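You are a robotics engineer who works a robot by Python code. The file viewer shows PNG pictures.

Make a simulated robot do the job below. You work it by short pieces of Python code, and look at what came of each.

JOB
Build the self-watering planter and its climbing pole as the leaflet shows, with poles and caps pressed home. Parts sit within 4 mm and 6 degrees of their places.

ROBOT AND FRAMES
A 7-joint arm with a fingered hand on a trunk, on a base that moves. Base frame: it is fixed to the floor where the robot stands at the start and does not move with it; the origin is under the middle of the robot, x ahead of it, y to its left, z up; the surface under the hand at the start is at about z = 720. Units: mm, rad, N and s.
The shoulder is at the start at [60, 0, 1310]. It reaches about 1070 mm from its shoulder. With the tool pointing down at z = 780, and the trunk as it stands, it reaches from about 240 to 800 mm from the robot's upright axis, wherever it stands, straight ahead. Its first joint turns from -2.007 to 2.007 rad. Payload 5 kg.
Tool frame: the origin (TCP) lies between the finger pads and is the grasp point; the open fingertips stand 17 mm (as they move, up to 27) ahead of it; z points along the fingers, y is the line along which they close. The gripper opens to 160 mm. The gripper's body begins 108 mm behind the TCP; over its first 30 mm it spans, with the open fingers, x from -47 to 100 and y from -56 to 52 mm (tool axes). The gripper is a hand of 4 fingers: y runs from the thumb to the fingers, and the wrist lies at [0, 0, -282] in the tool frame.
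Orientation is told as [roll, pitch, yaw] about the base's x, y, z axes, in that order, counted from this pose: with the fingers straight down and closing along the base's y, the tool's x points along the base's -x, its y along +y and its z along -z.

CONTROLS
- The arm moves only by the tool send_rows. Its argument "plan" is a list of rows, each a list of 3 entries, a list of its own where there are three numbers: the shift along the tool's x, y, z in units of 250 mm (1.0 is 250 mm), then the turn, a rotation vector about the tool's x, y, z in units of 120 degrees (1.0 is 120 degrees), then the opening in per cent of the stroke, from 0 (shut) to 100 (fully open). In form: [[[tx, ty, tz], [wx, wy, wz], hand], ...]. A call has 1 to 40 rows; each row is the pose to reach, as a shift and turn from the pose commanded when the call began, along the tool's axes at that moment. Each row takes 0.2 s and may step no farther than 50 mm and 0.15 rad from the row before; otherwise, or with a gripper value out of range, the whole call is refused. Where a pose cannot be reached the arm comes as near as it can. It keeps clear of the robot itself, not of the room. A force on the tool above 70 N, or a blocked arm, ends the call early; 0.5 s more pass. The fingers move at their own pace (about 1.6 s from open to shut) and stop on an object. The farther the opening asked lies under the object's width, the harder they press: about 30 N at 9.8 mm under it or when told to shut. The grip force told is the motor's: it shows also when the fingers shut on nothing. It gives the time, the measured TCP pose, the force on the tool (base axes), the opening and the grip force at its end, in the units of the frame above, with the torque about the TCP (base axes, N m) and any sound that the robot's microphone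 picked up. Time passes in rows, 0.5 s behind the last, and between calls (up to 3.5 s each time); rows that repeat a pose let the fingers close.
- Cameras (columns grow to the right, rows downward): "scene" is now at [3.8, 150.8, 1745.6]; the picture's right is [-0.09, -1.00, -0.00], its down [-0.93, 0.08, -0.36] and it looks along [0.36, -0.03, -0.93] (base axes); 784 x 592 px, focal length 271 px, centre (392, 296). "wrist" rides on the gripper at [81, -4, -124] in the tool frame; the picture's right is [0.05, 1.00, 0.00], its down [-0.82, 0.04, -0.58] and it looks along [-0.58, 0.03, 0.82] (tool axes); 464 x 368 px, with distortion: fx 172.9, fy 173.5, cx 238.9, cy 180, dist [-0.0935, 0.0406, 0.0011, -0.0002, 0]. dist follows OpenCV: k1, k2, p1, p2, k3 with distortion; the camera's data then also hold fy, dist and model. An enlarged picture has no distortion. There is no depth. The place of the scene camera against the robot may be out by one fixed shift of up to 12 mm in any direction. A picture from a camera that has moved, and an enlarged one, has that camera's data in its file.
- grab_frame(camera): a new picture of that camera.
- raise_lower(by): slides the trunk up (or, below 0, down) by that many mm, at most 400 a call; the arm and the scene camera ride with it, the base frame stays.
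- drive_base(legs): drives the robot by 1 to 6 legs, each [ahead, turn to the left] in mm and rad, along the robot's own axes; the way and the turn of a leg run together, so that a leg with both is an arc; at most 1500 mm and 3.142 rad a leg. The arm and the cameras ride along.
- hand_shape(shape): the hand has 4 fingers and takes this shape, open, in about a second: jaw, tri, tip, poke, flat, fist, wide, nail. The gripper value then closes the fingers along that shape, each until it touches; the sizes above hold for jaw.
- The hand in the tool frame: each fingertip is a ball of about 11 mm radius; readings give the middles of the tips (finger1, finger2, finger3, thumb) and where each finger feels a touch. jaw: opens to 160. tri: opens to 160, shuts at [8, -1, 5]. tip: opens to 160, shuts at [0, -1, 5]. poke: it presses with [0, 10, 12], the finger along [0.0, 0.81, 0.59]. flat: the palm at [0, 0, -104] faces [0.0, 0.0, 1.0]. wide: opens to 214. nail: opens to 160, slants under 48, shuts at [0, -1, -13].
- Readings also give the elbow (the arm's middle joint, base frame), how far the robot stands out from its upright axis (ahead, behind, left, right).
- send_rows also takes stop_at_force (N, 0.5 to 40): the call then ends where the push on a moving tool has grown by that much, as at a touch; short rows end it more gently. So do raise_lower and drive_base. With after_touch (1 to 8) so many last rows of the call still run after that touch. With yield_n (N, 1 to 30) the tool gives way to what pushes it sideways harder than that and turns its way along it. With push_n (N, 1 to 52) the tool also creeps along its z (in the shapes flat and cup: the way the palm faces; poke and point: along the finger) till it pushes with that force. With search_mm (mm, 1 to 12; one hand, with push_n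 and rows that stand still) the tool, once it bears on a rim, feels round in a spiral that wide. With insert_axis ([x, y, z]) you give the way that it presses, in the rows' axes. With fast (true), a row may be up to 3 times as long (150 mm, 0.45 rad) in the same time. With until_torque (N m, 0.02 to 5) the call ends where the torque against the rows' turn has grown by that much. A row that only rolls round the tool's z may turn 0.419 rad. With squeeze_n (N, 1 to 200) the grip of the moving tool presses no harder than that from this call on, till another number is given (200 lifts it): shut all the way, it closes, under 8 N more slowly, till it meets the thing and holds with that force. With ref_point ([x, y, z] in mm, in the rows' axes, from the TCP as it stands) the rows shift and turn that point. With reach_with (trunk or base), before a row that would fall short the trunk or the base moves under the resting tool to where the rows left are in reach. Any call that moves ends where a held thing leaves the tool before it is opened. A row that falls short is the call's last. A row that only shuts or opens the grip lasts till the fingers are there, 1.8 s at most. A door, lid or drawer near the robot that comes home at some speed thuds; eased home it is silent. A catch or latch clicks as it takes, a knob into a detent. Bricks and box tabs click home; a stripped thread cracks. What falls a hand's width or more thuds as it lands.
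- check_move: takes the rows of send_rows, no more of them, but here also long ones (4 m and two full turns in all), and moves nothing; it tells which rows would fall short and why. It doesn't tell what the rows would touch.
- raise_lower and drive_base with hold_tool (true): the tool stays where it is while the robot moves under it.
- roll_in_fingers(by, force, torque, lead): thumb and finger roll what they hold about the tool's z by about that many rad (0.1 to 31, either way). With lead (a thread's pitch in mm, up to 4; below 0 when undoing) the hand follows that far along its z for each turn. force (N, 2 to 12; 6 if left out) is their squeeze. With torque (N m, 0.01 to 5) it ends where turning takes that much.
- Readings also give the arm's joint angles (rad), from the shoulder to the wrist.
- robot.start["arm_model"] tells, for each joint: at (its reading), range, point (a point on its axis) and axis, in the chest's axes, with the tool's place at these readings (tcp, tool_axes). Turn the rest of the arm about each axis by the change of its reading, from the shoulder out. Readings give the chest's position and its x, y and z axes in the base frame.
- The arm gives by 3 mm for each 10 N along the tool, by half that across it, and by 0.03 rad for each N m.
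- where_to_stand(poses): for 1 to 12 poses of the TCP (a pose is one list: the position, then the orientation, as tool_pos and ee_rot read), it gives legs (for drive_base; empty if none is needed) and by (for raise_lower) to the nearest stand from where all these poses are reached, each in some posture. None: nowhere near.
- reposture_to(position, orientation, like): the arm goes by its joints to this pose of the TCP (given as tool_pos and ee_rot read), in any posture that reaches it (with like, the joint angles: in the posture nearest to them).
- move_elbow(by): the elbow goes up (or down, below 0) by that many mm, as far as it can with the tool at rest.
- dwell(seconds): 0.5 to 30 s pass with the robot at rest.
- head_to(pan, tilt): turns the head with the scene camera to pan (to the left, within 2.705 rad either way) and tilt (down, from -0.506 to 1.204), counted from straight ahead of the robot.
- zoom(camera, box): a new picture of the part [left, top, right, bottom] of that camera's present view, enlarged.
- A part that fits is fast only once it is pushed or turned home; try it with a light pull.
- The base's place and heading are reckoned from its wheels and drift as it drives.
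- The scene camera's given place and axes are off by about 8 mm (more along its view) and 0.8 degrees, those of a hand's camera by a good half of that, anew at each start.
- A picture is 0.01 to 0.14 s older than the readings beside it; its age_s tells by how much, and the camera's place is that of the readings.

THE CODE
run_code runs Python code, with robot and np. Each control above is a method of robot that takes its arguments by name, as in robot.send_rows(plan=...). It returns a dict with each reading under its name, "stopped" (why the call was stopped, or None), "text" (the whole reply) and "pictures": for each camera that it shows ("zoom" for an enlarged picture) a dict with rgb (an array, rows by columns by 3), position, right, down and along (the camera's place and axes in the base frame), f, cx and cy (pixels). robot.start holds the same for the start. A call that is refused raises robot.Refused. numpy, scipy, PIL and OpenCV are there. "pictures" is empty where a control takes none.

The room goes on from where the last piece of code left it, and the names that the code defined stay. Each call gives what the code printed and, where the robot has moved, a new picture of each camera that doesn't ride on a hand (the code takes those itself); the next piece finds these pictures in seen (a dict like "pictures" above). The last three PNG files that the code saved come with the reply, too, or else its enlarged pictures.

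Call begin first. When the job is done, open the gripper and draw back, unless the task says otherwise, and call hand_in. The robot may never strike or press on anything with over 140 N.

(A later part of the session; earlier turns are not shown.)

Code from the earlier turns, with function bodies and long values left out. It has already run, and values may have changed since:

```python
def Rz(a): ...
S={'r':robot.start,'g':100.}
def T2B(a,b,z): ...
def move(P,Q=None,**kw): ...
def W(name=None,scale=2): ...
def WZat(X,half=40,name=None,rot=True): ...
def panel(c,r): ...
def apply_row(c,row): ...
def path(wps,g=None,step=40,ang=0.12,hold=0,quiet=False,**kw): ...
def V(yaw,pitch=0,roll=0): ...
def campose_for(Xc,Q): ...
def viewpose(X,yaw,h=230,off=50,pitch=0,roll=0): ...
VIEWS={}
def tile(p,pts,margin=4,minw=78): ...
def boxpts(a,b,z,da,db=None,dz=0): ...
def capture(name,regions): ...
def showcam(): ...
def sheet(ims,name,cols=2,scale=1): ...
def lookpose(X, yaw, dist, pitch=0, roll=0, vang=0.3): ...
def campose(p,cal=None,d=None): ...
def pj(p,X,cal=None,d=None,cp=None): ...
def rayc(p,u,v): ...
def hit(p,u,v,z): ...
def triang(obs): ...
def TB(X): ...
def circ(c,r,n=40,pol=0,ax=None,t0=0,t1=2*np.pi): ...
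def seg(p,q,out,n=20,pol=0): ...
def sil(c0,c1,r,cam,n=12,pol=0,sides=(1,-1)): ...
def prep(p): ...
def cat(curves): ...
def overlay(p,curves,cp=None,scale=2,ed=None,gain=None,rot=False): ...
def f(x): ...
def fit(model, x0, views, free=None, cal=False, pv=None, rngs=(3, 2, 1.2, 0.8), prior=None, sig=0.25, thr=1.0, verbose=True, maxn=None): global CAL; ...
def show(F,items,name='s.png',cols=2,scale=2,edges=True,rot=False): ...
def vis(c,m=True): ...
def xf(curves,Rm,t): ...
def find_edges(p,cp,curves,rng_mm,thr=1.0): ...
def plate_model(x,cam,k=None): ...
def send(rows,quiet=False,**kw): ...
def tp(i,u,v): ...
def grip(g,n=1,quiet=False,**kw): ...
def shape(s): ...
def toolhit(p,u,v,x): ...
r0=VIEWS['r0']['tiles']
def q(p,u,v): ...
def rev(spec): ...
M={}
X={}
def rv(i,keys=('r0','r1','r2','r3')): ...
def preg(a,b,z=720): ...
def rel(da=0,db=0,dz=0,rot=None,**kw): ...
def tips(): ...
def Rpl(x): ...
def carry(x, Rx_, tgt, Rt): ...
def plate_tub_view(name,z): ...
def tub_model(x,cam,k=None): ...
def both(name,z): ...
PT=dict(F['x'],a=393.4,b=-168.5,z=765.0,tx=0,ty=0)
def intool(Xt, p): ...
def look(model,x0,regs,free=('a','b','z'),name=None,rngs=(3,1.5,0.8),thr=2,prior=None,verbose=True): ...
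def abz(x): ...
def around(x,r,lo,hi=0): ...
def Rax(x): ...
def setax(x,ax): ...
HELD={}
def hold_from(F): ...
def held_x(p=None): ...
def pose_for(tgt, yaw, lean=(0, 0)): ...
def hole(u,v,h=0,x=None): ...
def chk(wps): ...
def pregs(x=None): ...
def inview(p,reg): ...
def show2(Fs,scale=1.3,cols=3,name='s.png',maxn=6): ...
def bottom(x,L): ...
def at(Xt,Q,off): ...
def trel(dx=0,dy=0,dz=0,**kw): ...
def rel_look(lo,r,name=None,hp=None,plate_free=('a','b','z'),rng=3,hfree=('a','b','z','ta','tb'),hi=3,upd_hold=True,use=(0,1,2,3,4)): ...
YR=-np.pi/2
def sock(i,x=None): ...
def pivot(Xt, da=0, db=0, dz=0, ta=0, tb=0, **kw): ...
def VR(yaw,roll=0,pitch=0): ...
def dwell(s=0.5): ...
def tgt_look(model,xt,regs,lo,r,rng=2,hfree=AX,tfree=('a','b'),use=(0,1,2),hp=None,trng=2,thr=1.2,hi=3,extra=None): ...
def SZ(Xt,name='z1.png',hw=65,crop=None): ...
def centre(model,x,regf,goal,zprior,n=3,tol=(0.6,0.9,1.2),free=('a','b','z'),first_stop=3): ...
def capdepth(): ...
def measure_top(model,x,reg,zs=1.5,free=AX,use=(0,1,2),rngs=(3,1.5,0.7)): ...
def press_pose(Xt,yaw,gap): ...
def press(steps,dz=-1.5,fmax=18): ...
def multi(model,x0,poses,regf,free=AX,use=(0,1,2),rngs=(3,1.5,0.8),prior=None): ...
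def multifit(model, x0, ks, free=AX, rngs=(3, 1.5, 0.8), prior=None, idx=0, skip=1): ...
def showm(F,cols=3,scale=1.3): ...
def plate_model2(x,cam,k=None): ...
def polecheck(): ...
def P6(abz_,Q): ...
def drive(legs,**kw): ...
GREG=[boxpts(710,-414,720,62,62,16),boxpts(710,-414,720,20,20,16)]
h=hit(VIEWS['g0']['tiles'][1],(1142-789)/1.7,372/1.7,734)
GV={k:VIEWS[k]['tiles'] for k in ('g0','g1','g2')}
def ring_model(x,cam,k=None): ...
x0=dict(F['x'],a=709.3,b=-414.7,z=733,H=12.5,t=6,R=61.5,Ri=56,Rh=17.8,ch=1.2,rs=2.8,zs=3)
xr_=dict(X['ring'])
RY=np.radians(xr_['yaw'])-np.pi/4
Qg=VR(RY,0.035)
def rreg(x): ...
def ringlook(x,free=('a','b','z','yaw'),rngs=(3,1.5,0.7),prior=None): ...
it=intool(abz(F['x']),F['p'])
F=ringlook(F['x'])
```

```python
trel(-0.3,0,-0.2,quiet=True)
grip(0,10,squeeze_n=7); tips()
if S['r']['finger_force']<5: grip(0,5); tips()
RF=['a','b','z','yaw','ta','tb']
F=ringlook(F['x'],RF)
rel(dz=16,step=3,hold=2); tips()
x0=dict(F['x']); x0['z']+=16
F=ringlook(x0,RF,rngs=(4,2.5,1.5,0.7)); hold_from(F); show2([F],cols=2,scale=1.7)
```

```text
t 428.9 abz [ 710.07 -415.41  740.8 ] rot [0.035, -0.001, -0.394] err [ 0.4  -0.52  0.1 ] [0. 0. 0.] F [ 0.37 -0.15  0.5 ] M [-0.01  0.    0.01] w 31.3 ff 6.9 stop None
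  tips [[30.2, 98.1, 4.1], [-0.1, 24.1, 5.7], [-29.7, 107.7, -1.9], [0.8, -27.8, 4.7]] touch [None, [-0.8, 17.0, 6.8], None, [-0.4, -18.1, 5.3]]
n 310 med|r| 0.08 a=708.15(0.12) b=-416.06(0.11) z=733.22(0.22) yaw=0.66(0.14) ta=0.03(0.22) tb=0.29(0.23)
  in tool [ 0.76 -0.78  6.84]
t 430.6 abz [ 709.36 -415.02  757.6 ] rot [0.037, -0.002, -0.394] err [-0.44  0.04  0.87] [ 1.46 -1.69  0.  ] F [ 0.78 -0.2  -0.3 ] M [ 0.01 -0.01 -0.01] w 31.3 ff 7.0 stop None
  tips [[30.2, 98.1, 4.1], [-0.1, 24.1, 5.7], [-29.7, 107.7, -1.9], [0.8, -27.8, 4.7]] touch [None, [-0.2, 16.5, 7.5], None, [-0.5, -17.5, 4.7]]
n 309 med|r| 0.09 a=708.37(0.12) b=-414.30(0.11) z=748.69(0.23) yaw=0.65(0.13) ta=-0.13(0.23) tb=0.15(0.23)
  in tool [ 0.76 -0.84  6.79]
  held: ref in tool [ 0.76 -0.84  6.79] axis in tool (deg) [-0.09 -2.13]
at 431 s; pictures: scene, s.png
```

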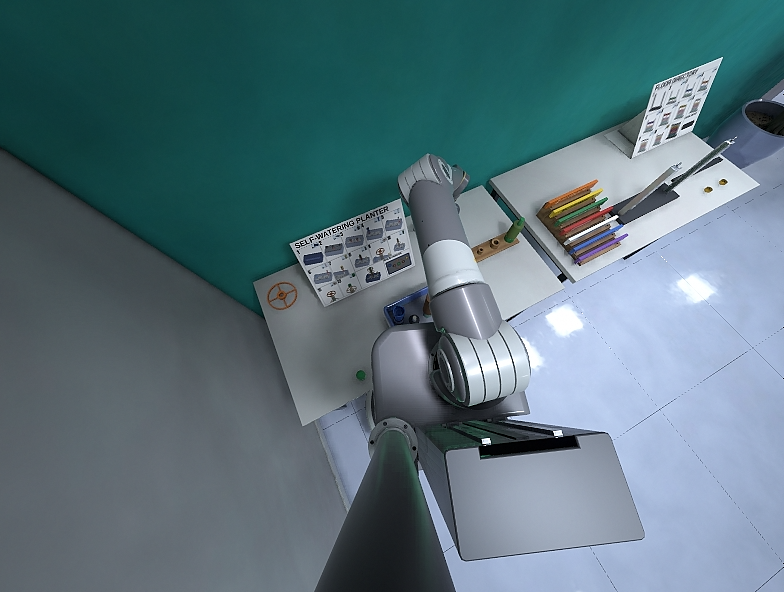

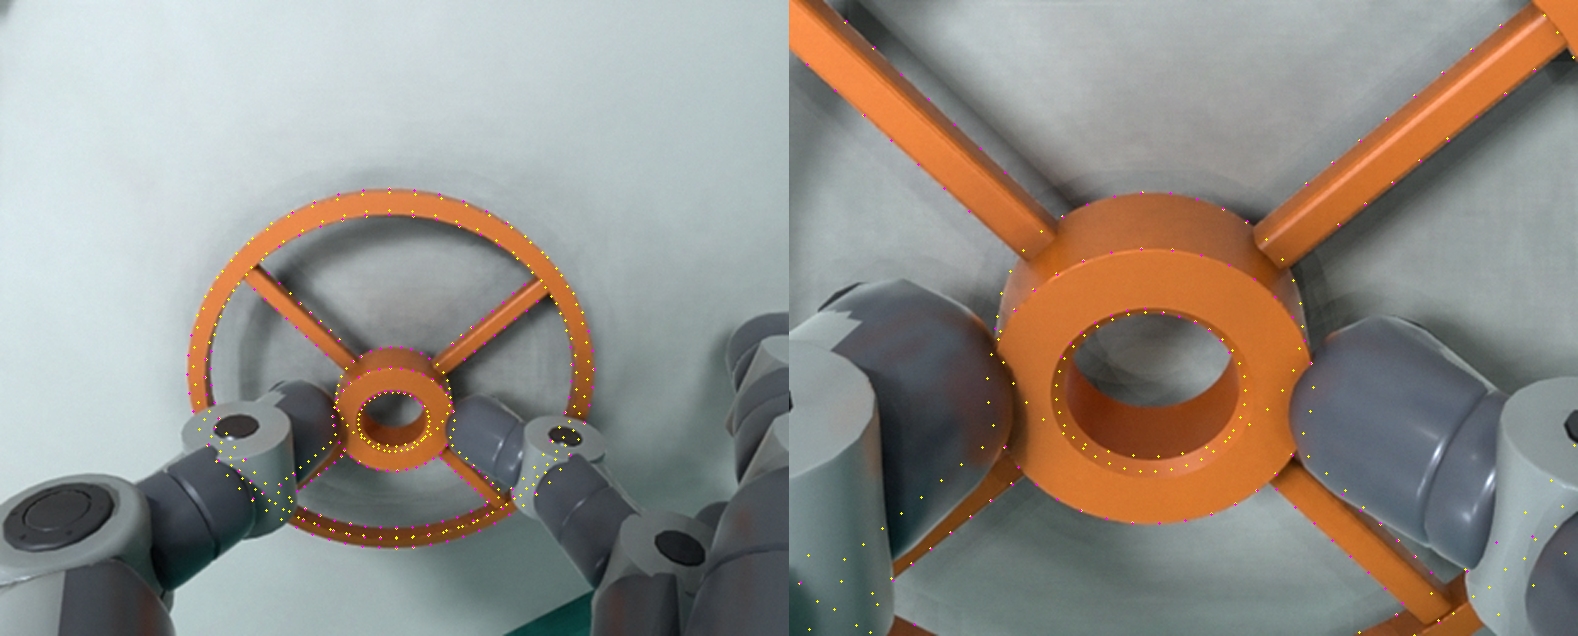

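```python
YW=RY+np.radians(PT['yaw']-F['x']['yaw']); HELD['x']['yaw']=PT['yaw']
path([pose_for([695,-415,800],YW),pose_for([630,-410,900],YW),pose_for([610,-380,1035],YW)],step=18,hold=1); tips()
r=drive([[-110,0]]); tips()
xb_=X['brown_set']
path([pose_for([420,-220,1035],YW),pose_for(abz(xb_)+[0,0,13.5+50],YW)],step=18,quiet=True)
move(*pose_for(abz(xb_)+[0,0,13.5+28],YW),step=8,hold=2); print(S['r']['joint angles']); tips()
p=W('w.png')
```

```text
t 434.8 abz [ 611.98 -380.33 1041.2 ] rot [0.037, 0.004, -0.416] err [ 1.02 -0.19 -0.61] [ 0.86  2.23 -0.33] F [-0.3 -0.2 -0.8] M [-0.01 -0.02  0.  ] w 31.3 ff 6.7 stop None
  tips [[30.2, 98.1, 4.1], [-0.1, 24.1, 5.7], [-29.7, 107.7, -1.9], [0.8, -27.8, 4.7]] touch [None, [-0.1, 17.6, 6.9], None, [-0.4, -19.3, 5.4]]
drive [-1.8, -2.2, -0.001] abz [ 509.85 -342.98 1041.9 ] None []
  tips [[30.2, 98.1, 4.1], [-0.1, 24.1, 5.7], [-29.7, 107.7, -1.9], [0.8, -27.8, 4.7]] touch [None, [0.0, 16.8, 7.0], None, [-0.2, -18.6, 4.6]]
t 441.1 abz [ 393.83 -168.39 1018.3 ] rot [0.036, 0.002, -0.418] err [-0.23  0.94 -0.31] [-0.86  0.8  -2.33] F [0.04 0.09 0.2 ] M [-0.02  0.01 -0.01] w 31.3 ff 6.7 stop None
[-0.787, 0.614, -0.92, 2.377, -1.937, -0.707, 1.21]
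  tips [[30.2, 98.1, 4.1], [-0.1, 24.1, 5.7], [-29.7, 107.7, -1.9], [0.8, -27.8, 4.7]] touch [None, [-0.4, 16.7, 7.1], None, [0.1, -17.9, 4.3]]
at 441 s; pictures: scene, w.png
```

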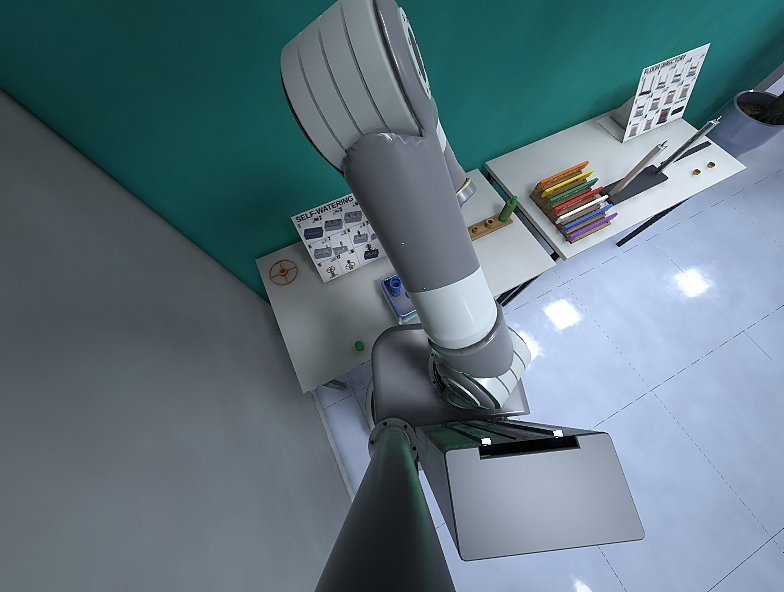

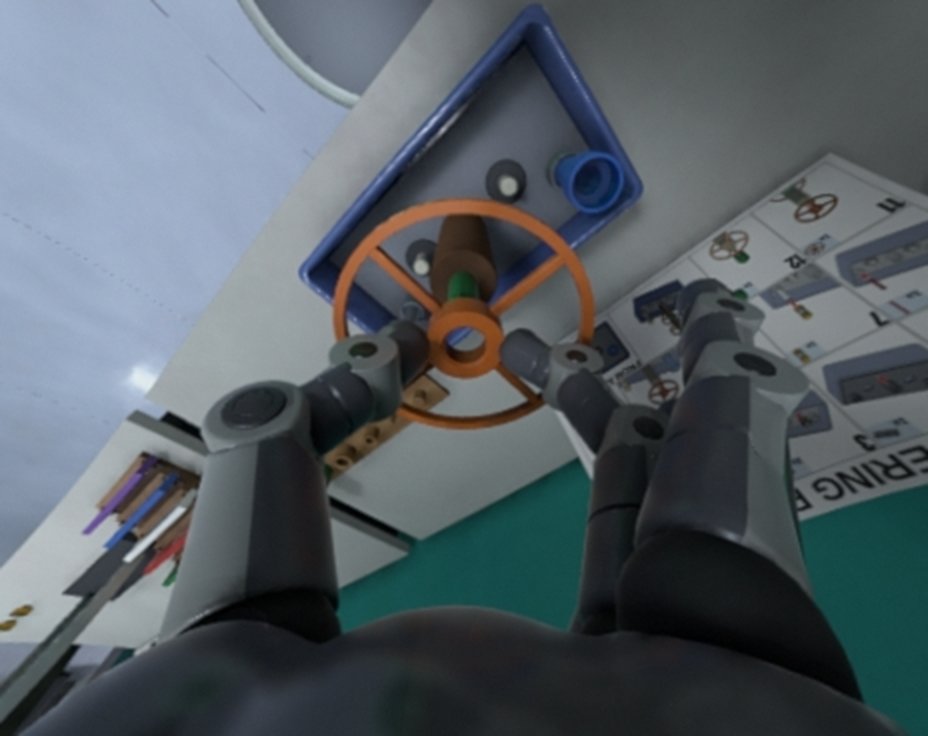

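```python
import inspect
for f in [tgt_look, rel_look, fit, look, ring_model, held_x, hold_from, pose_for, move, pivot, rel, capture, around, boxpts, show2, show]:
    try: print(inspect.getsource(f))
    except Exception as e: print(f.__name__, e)
print(X.keys()); print(X['brown_set']); print(HELD); print(PT)
p=W('w1')
```

```text
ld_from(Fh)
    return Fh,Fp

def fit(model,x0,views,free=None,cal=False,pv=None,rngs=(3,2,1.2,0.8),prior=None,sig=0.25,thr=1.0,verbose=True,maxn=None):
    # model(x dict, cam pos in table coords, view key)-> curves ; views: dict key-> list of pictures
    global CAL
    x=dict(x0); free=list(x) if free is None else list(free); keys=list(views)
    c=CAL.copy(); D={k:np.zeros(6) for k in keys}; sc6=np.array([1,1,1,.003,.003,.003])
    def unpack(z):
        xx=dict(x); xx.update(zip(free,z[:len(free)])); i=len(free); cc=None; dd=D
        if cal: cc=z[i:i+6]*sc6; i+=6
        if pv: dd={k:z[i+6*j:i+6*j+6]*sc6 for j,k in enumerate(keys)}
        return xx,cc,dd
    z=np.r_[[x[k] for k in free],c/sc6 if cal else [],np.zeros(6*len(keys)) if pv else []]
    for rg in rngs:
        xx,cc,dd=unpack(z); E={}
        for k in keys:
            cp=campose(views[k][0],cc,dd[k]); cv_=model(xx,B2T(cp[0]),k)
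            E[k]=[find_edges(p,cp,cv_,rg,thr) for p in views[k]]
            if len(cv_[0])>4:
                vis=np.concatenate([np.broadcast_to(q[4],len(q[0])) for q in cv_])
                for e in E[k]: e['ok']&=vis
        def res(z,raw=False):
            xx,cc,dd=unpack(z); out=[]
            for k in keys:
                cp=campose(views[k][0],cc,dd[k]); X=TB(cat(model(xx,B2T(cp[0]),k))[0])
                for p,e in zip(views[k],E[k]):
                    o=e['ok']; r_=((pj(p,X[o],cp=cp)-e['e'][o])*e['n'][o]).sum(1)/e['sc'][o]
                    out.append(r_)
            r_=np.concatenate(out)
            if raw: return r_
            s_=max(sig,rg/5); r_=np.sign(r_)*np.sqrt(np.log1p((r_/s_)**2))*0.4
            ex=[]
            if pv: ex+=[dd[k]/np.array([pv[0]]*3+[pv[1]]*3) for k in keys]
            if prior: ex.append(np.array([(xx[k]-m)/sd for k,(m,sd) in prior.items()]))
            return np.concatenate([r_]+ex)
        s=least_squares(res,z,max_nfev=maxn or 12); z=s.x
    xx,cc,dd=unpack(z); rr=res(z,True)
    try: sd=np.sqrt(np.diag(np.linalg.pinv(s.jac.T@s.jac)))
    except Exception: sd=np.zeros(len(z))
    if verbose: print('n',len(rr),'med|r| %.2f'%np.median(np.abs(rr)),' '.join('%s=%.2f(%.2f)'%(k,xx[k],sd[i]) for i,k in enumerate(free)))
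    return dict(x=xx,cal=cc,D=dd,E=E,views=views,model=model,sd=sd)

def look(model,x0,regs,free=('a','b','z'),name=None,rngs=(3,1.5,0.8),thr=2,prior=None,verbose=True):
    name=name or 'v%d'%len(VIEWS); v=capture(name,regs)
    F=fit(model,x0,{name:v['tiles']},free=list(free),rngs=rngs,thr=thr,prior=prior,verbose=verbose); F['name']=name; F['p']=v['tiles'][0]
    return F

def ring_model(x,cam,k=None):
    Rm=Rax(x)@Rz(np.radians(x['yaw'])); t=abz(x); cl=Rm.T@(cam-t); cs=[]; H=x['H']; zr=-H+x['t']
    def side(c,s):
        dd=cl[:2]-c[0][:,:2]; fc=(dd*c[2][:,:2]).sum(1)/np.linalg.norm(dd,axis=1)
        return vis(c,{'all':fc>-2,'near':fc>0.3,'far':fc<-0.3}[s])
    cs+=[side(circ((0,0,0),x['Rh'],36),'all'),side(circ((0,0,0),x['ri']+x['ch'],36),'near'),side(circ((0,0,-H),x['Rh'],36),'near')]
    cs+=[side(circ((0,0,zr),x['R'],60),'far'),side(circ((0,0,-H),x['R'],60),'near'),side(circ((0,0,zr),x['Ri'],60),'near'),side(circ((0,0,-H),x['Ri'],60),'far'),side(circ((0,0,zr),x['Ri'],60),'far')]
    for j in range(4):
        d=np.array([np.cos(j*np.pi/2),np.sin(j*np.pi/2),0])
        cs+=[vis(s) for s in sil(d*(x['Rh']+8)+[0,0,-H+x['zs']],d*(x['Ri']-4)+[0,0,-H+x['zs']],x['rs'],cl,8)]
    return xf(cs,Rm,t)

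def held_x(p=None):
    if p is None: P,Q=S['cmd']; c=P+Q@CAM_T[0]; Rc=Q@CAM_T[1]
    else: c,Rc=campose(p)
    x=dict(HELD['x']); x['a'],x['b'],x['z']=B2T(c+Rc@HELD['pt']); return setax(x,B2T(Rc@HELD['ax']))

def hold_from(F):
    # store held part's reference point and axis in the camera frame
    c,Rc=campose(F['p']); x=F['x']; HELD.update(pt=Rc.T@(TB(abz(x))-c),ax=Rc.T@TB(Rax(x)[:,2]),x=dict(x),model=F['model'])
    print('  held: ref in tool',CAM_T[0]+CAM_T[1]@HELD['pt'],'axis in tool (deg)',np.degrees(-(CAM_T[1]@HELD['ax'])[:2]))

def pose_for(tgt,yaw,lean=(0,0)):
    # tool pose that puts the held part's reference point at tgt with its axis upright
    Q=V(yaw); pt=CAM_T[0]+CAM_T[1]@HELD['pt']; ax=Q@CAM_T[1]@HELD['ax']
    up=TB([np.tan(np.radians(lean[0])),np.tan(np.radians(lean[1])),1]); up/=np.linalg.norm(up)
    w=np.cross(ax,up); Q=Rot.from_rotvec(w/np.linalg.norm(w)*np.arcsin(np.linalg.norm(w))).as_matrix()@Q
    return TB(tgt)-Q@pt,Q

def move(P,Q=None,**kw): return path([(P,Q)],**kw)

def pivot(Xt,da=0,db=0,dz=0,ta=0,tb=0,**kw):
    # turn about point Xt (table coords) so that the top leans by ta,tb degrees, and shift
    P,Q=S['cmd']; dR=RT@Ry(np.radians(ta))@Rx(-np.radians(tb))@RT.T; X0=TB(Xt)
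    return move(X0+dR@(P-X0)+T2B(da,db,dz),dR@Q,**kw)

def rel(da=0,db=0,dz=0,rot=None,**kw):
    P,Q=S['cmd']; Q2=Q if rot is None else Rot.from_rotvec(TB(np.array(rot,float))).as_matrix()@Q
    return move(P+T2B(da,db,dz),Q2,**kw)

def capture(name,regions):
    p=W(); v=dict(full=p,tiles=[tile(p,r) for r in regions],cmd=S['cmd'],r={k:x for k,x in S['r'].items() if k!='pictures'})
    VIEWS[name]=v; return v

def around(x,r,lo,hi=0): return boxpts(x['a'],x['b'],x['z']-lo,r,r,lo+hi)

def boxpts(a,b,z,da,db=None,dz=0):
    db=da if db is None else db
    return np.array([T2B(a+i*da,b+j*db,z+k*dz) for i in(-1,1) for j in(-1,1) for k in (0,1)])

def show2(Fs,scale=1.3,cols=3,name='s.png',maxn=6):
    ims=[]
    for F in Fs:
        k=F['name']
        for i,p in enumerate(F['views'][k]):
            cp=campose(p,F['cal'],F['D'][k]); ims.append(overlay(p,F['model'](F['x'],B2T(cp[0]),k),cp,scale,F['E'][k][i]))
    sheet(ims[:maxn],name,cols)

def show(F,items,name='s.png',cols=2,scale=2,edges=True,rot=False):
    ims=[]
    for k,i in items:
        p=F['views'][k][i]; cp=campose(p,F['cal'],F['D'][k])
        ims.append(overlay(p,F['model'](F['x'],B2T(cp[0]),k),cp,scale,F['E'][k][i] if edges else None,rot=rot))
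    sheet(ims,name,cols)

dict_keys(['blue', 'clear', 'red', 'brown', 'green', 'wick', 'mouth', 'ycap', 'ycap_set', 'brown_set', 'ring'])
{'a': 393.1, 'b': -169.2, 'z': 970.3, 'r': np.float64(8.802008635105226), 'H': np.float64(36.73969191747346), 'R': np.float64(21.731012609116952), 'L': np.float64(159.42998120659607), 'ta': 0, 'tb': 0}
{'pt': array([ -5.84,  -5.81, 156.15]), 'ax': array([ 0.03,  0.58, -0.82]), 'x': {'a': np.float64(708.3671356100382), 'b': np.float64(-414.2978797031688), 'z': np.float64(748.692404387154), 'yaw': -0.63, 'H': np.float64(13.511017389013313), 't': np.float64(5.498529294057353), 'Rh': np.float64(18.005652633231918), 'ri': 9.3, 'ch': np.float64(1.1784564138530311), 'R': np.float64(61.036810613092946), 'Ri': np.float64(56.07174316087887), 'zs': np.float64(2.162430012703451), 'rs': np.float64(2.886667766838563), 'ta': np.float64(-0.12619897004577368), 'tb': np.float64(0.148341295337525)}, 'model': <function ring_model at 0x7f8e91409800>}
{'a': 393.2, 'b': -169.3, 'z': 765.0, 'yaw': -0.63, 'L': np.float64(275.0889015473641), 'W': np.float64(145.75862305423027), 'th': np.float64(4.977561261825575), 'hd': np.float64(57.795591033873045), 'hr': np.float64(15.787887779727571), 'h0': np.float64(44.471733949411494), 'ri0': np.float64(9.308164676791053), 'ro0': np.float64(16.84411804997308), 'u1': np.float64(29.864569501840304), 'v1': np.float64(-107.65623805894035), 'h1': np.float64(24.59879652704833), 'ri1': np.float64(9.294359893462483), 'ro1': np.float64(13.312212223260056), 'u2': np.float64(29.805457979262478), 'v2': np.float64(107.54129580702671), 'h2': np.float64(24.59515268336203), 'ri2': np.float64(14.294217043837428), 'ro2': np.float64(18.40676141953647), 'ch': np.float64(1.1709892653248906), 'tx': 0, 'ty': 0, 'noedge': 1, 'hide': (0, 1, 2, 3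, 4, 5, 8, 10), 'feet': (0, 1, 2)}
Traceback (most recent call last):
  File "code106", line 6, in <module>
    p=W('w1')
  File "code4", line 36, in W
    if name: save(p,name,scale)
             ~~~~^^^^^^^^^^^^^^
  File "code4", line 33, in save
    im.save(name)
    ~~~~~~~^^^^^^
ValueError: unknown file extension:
at 441 s; pictures: none, as the robot has not moved
```

```python
p=W('w1.png')
```

```text
at 441 s; pictures: w1.png
```

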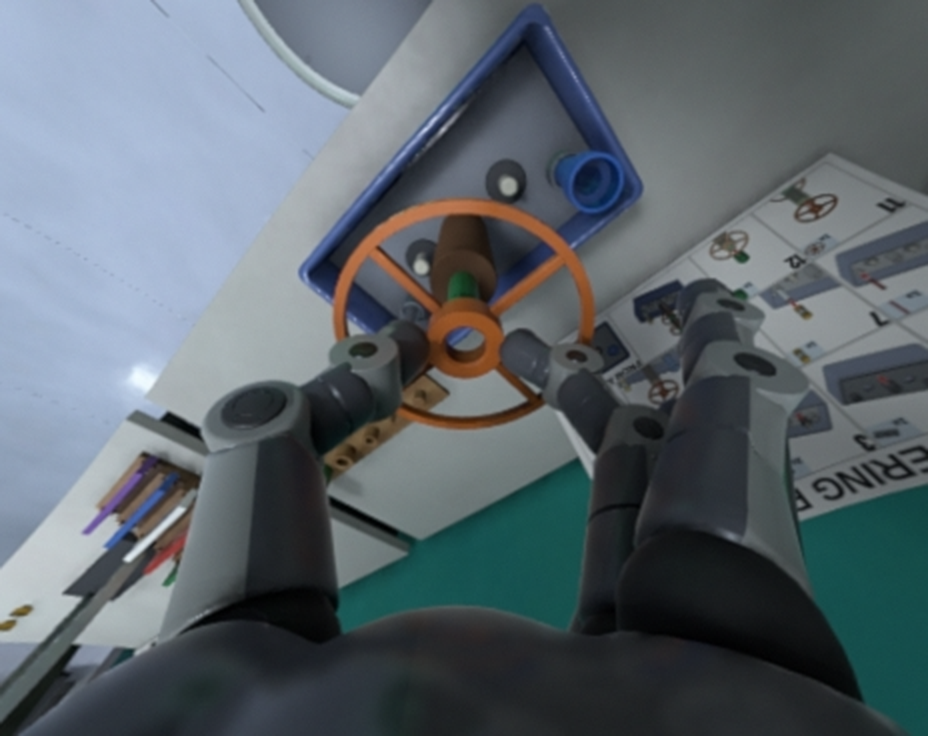

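```python
def pole_top(x):
    return [('c',-x['H']+1,-x['H']+14,x['r'],10),('c',-x['H']-60,-x['H']-1,x['R'],16),('r',-x['H'],x['R'],'all'),('r',-x['H'],x['r'],'near')]
M['poletop']=rev(pole_top)
def ring_pole(xp,rng=4,hfree=('a','b','z','ta','tb','yaw'),model='poletop'):
    name='v%d'%len(VIEWS); p=W(); xh=held_x(p)
    v=capture(name,[around(xh,63,14,2),around(xh,22,14,2),around(xp,28,100,0)]); T_=v['tiles']
    Fh=fit(ring_model,xh,{name:T_[:2]},free=list(hfree),rngs=(2.5,1.2,0.7),thr=2,prior=dict(z=(xh['z'],0.7))); Fh['p']=T_[0]; Fh['name']=name
    Ft=fit(M[model],xp,{name:T_[2:]},free=['a','b','z'],rngs=(rng,2,1,0.6),thr=1.5,prior=dict(z=(xp['z'],0.7))); Ft['name']=name; Ft['p']=T_[2]
    print('ring - pole',abz(Fh['x'])-abz(Ft['x']))
    return Fh,Ft
Fh,Ft=ring_pole(X['brown_set'])
show2([Fh,Ft],cols=3,scale=1.3)
```

```text
n 331 med|r| 0.10 a=393.08(0.12) b=-167.74(0.11) z=1011.64(0.23) ta=0.22(0.22) tb=0.04(0.22) yaw=-0.76(0.13)
n 88 med|r| 0.21 a=393.78(0.21) b=-169.90(0.22) z=970.73(0.63)
ring - pole [-0.7   2.16 40.91]
at 441 s; pictures: s.png
```

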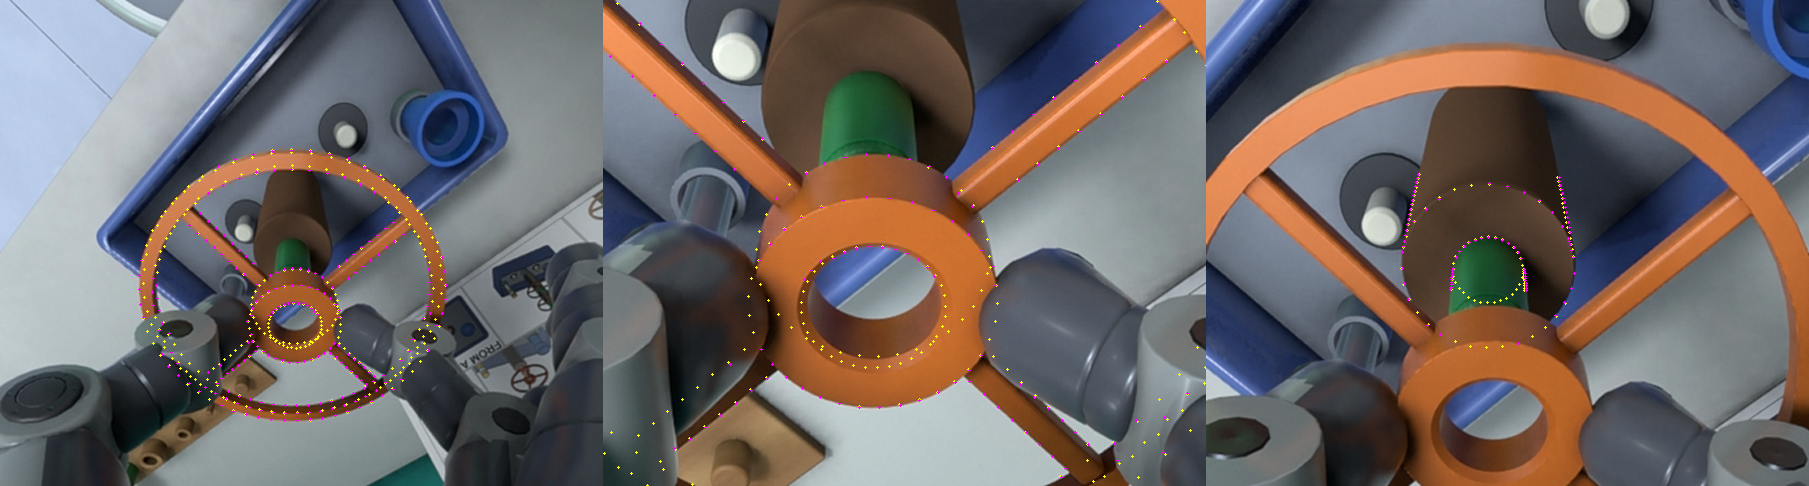

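```python
hold_from(Fh)
r=rel(0.7,-2.1,-22,step=8,hold=2,stop_at_force=3)
Fh,Ft=ring_pole(Ft['x'],rng=3)
show2([Fh,Ft],cols=3,scale=1.3)
```

```text
held: ref in tool [ 0.64 -0.84  6.76] axis in tool (deg) [-0.11 -2.21]
t 442.5 abz [ 394.21 -169.62  995.9 ] rot [0.036, 0.002, -0.418] err [-0.48  1.5  -0.61] [-0.57  0.54 -1.55] F [-0.2  0.3  0.1] M [-0.01  0.02  0.  ] w 31.3 ff 7.2 stop None
n 321 med|r| 0.11 a=392.92(0.12) b=-168.94(0.12) z=989.74(0.23) ta=0.08(0.22) tb=-0.01(0.22) yaw=-0.70(0.13)
n 84 med|r| 0.18 a=392.49(0.21) b=-168.92(0.21) z=971.35(0.60)
ring - pole [ 0.43 -0.02 18.39]
at 443 s; pictures: scene, s.png
```

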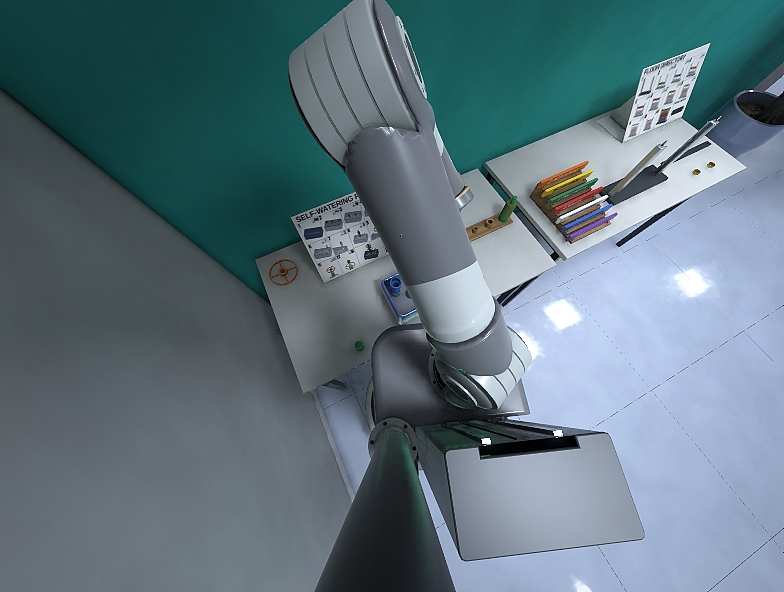

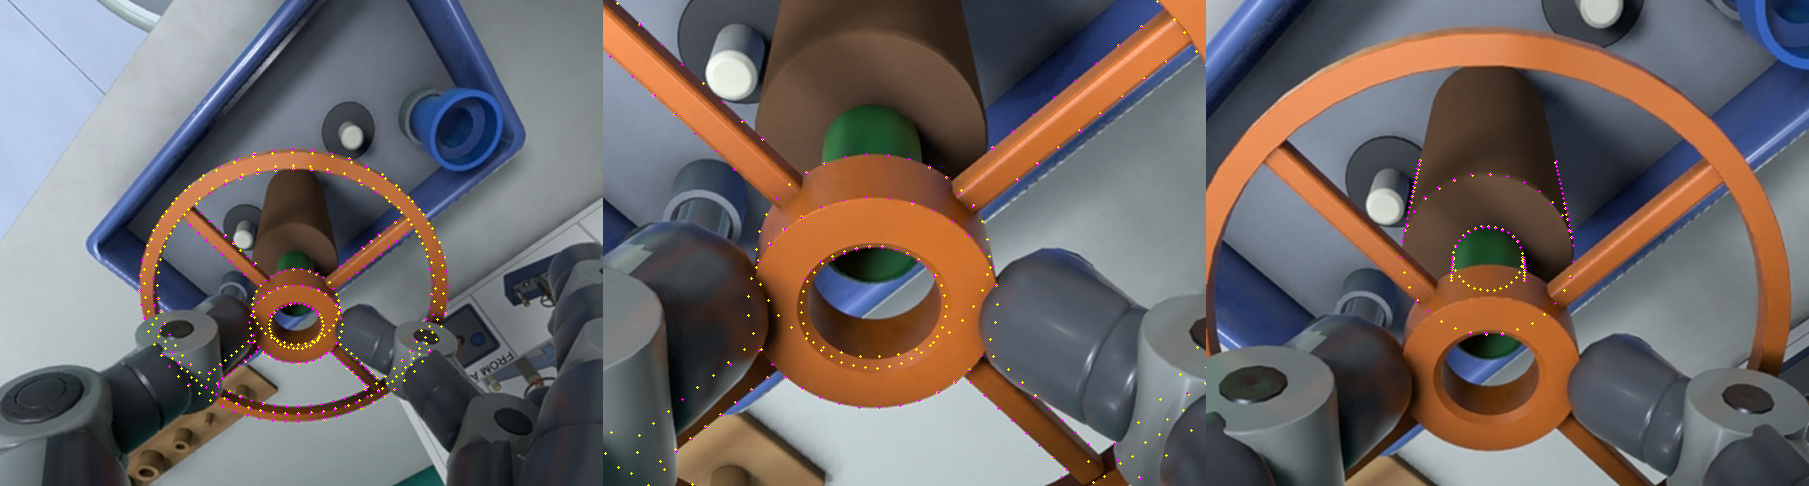

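```python
r=rel(-0.3,0,-20,step=1.5,hold=2,stop_at_force=2.5)
Fh,Ft=ring_pole(Ft['x'],rng=3)
show2([Fh,Ft],cols=3,scale=1.3)
```

```text
t 445.9 abz [ 394.43 -169.06  976.3 ] rot [0.036, 0.002, -0.418] err [ 0.16  1.68 -0.06] [-0.43  0.4  -1.16] F [-0.06 -0.95  0.9 ] M [-0.   -0.01  0.  ] w 31.3 ff 7.0 stop None
n 328 med|r| 0.11 a=393.81(0.12) b=-170.70(0.12) z=970.81(0.23) ta=0.29(0.22) tb=-0.38(0.22) yaw=-0.54(0.13)
n 52 med|r| 0.11 a=392.80(0.24) b=-170.35(0.23) z=971.53(0.61)
ring - pole [ 1.01 -0.35 -0.72]
at 446 s; pictures: scene, s.png
```

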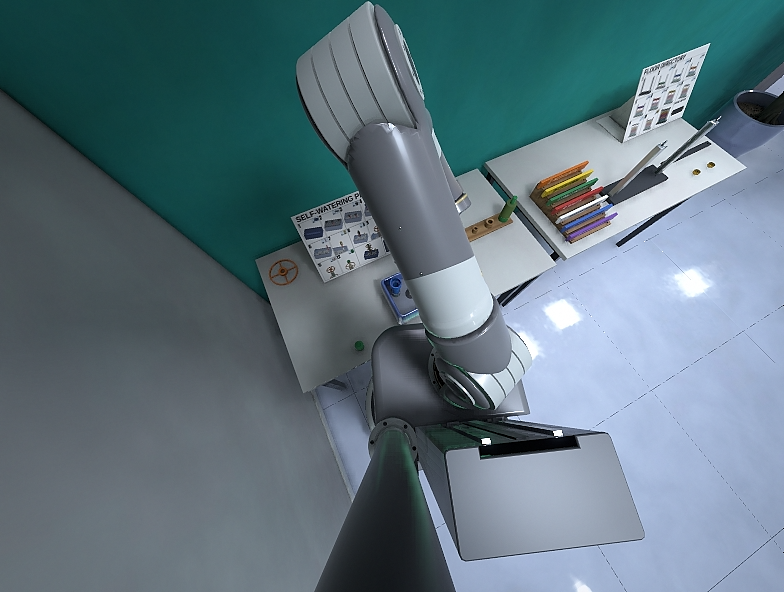

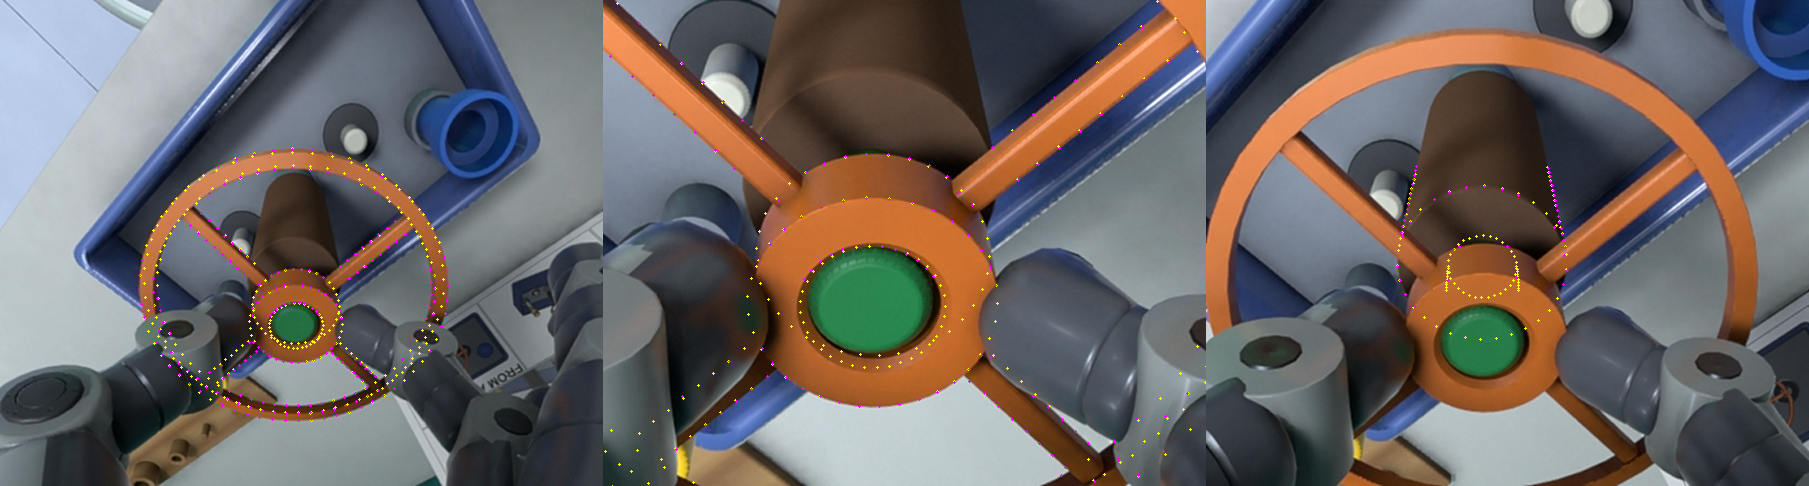

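```python
r=rel(-0.3,-0.5,-18,step=1.5,hold=2,stop_at_force=2.5)
if not r['stopped']:
    r=rel(0,0,-7,step=0.7,hold=2,stop_at_force=2)
Fh,Ft=ring_pole(Ft['x'],rng=3)
show2([Fh,Ft],cols=3,scale=1.3)
```

```text
t 449.1 abz [ 394.56 -170.08  959.5 ] rot [0.036, 0.002, -0.418] err [0.56 0.83 1.16] [-0.34  0.32 -0.93] F [ 0.11 -0.26  0.2 ] M [0.04 0.01 0.  ] w 31.3 ff 7.5 stop None
t 451.1 abz [ 392.7  -170.96  954.3 ] rot [0.036, 0.002, -0.418] err [-1.41 -0.21  2.72] [-0.27  0.26 -0.75] F [0.17 0.15 1.  ] M [-0.02  0.03 -0.03] w 31.3 ff 6.8 stop stopped in row 7: the force on the tool changed by as much as was asked; the commanded pose now lies on the row's line, as far along as the tool got
   >> stopped in row 7: the force on the tool changed by as much as was asked; the commanded pose now lies on the row's line, as far along as the tool got
n 317 med|r| 0.11 a=393.09(0.12) b=-170.72(0.11) z=948.50(0.22) ta=-0.05(0.22) tb=0.10(0.22) yaw=-0.69(0.13)
n 56 med|r| 0.12 a=392.09(0.28) b=-169.02(0.26) z=971.10(0.54)
ring - pole [  1.   -1.7 -22.6]
at 451 s; pictures: scene, s.png
```

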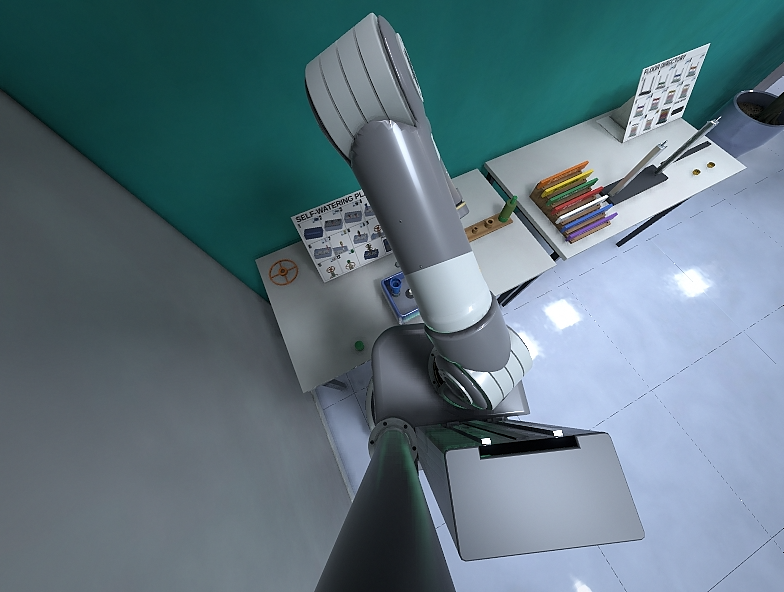

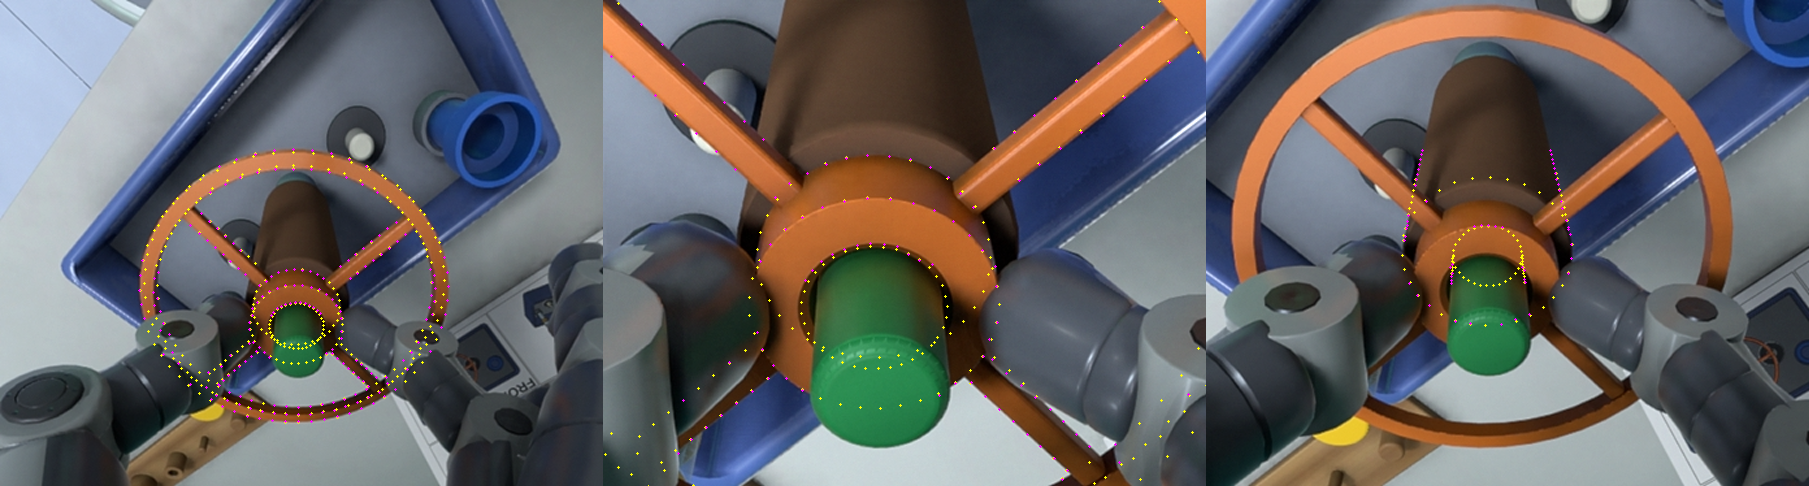

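```python
r=rel(dz=-0.7,hold=3); print(r.get('mean force'))
r=grip(26,3); r=grip(34,3)
print(r['fingertips'], r.get('touch'))
r=rel(dz=45,step=6,hold=1,stop_at_force=3)
xr=dict(Fh['x']); xr['z']=947.3
F=ringlook(xr,free=('a','b','z','yaw','ta','tb'))
show2([F],cols=2,scale=1.6)
```

```text
t 451.9 abz [ 392.7  -170.96  954.3 ] rot [0.036, 0.002, -0.418] err [0.  0.  0.7] [0. 0. 0.] F [-0.54 -0.    0.4 ] M [ 0.01 -0.   -0.01] w 31.3 ff 6.9 stop None
[-0.4, 0.53, 1.08]
t 453.5 abz [ 393.58 -171.2   954.5 ] rot [0.036, 0.002, -0.418] err [ 0.87 -0.24  0.55] [0. 0. 0.] F [-0.07  0.35 -0.1 ] M [ 0.01 -0.03  0.03] w 41.7 ff 0.1 stop None
t 454.7 abz [ 393.58 -171.2   954.5 ] rot [0.036, 0.002, -0.418] err [ 0.58 -0.16  0.37] [0. 0. 0.] F [ 0.71 -0.39  0.6 ] M [0.03 0.01 0.  ] w 54.3 ff 0.2 stop None
[[30.3, 124.9, -14.9], [0.7, 37.6, 5.2], [-30.0, 124.9, -14.8], [0.3, -40.4, 3.5]] None
t 456.9 abz [ 393.5  -170.84  999.3 ] rot [0.036, 0.002, -0.418] err [0.36 0.23 0.07] [0. 0. 0.] F [-0.04 -0.09  0.  ] M [ 0.   -0.02 -0.01] w 54.3 ff 0.1 stop None
n 343 med|r| 0.11 a=392.67(0.11) b=-172.60(0.11) z=946.89(0.28) yaw=-0.83(0.12) ta=0.05(0.26) tb=0.24(0.24)
  in tool [ 0.14 -2.03 51.18]
at 457 s; pictures: scene, s.png
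```

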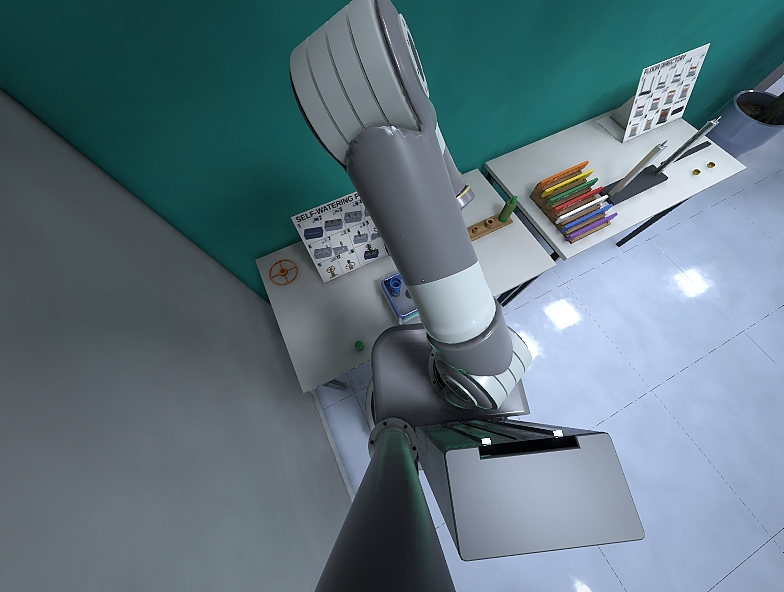

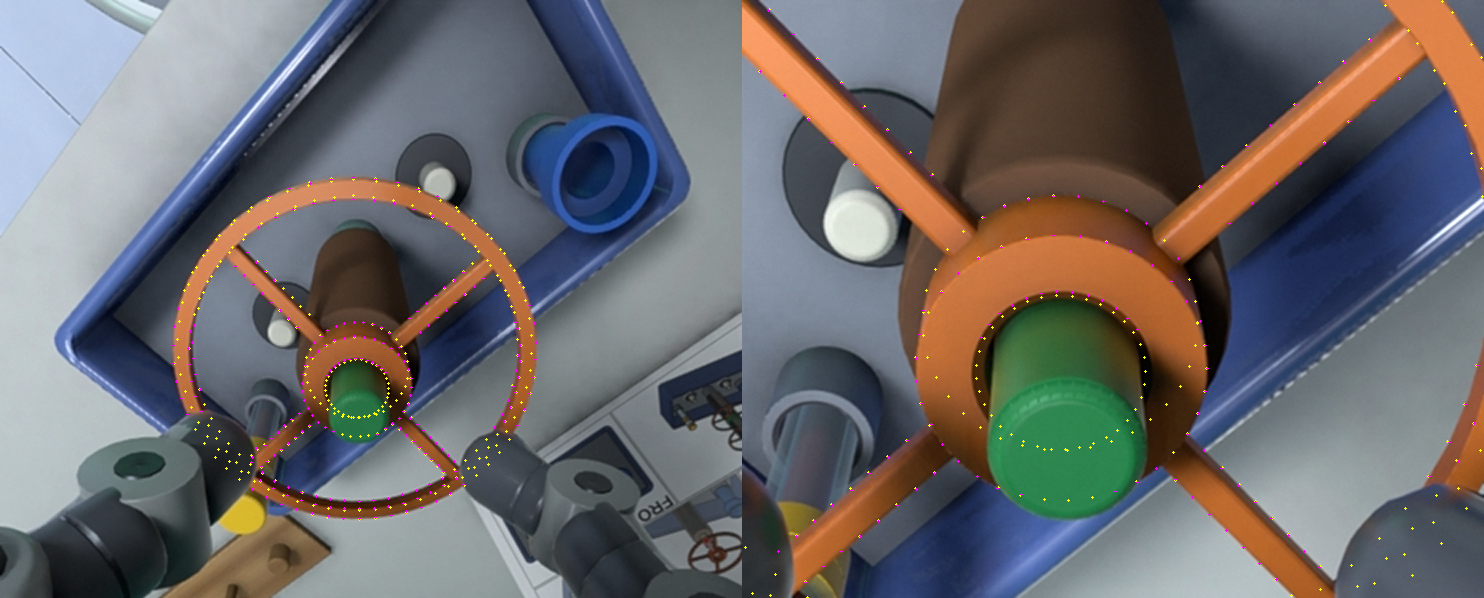

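```python
X['ring2_set']=dict(F['x'])
r=rel(dz=70,step=25)
shape('tri'); r=grip(44,2)
print(X['green'])
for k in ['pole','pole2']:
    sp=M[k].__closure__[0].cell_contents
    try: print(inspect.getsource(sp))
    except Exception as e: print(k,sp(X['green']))
print(S['r']['text'])
```

```text
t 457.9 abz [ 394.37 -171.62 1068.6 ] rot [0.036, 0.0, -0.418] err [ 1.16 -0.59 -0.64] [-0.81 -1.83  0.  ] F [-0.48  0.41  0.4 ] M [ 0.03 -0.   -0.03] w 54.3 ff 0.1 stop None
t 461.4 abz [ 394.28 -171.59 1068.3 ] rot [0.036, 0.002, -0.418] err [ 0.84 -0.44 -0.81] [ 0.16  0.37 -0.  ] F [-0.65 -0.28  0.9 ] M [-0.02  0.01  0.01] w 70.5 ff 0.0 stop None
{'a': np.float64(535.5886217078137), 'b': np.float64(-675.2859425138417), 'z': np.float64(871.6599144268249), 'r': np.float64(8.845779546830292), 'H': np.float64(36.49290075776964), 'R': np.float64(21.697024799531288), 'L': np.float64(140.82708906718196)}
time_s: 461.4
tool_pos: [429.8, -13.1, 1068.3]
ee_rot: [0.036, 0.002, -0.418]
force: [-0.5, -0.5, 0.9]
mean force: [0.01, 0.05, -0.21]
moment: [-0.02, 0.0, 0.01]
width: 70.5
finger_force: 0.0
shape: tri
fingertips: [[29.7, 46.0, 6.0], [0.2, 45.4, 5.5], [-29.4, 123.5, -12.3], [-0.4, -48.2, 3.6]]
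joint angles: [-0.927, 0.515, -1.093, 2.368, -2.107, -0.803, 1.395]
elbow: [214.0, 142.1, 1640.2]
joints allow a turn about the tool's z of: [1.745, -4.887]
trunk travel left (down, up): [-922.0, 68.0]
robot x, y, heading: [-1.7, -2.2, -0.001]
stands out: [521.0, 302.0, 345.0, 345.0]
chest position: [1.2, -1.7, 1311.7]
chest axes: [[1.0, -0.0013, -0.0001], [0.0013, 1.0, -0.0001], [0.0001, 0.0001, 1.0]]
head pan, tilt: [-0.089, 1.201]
at 461 s; pictures: scene
```

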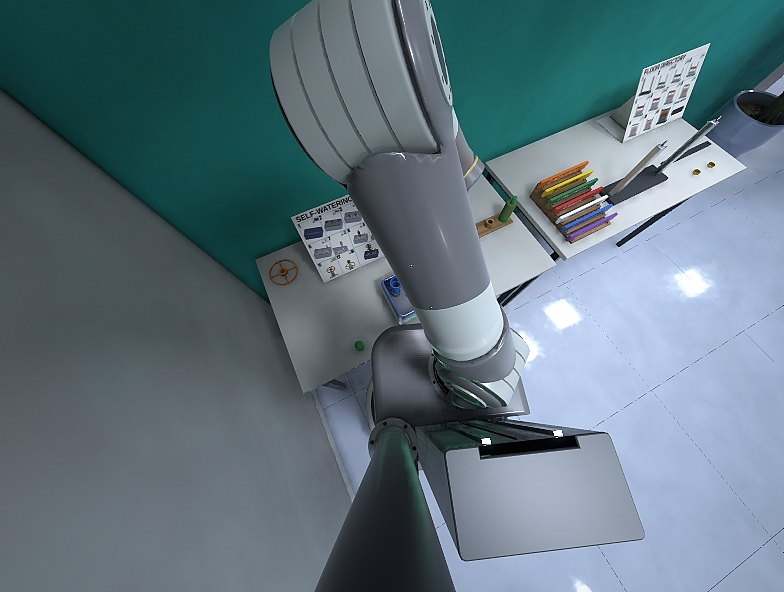

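```python
drive([[110,0]])
Qg=VR(YR,0.025); xg=dict(X['green']); xg['ta']=0; xg['tb']=0
goal=np.array([7.8,1.3,-43.5])
Ph,_=at(abz(xg)+[0,0,105],Qg,goal)
wps=[(T2B(520,-480,1040),VR(-1.25,0.025)),(Ph+[0,0,40],Qg),(Ph,Qg)]
chk(wps)
```

```text
drive [111.4, -4.8, -0.001] abz [ 494.5  -211.29 1069.  ] None []
every row is in reach
fingertips at the last pose, as now bent (base frame): [[782.0, -391.0, 929.0], [792.0, -419.0, 929.0], [875.0, -418.0, 949.0], [706.0, -454.0, 929.0]]
at 463 s; pictures: scene
```

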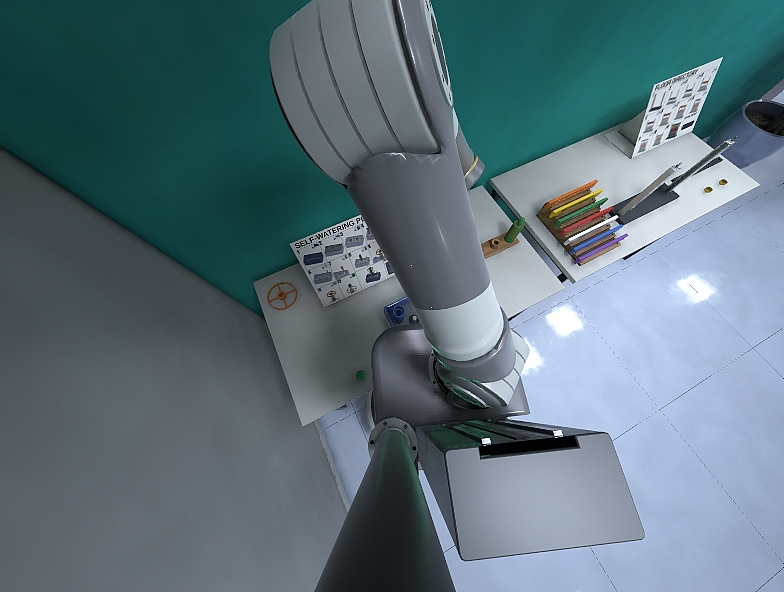

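```python
r=path(wps,step=35,hold=2)
regf=lambda x: around(x,28,145,4)
F=look(M['pole2'],xg,[regf(xg)],rngs=(6,3,1.5,0.7),prior=dict(z=(871.7,0.7)))
print(intool(abz(F['x']),F['p']))
W('w1.png'); show2([F],cols=1,scale=1.8)
```

```text
t 467.1 abz [ 535.72 -682.07  932.7 ] rot [0.024, 0.004, -1.191] err [ 0.35  1.02 -0.44] [ 3.34  2.41 -0.2 ] F [ 1.13 -0.13 -0.5 ] M [-0.05 -0.04  0.02] w 70.2 ff 0.2 stop None
n 124 med|r| 0.10 a=533.43(0.08) b=-676.86(0.20) z=871.72(0.52)
[ 6.24 -3.15 60.97]
at 467 s; pictures: scene, w1.png, s.png
```

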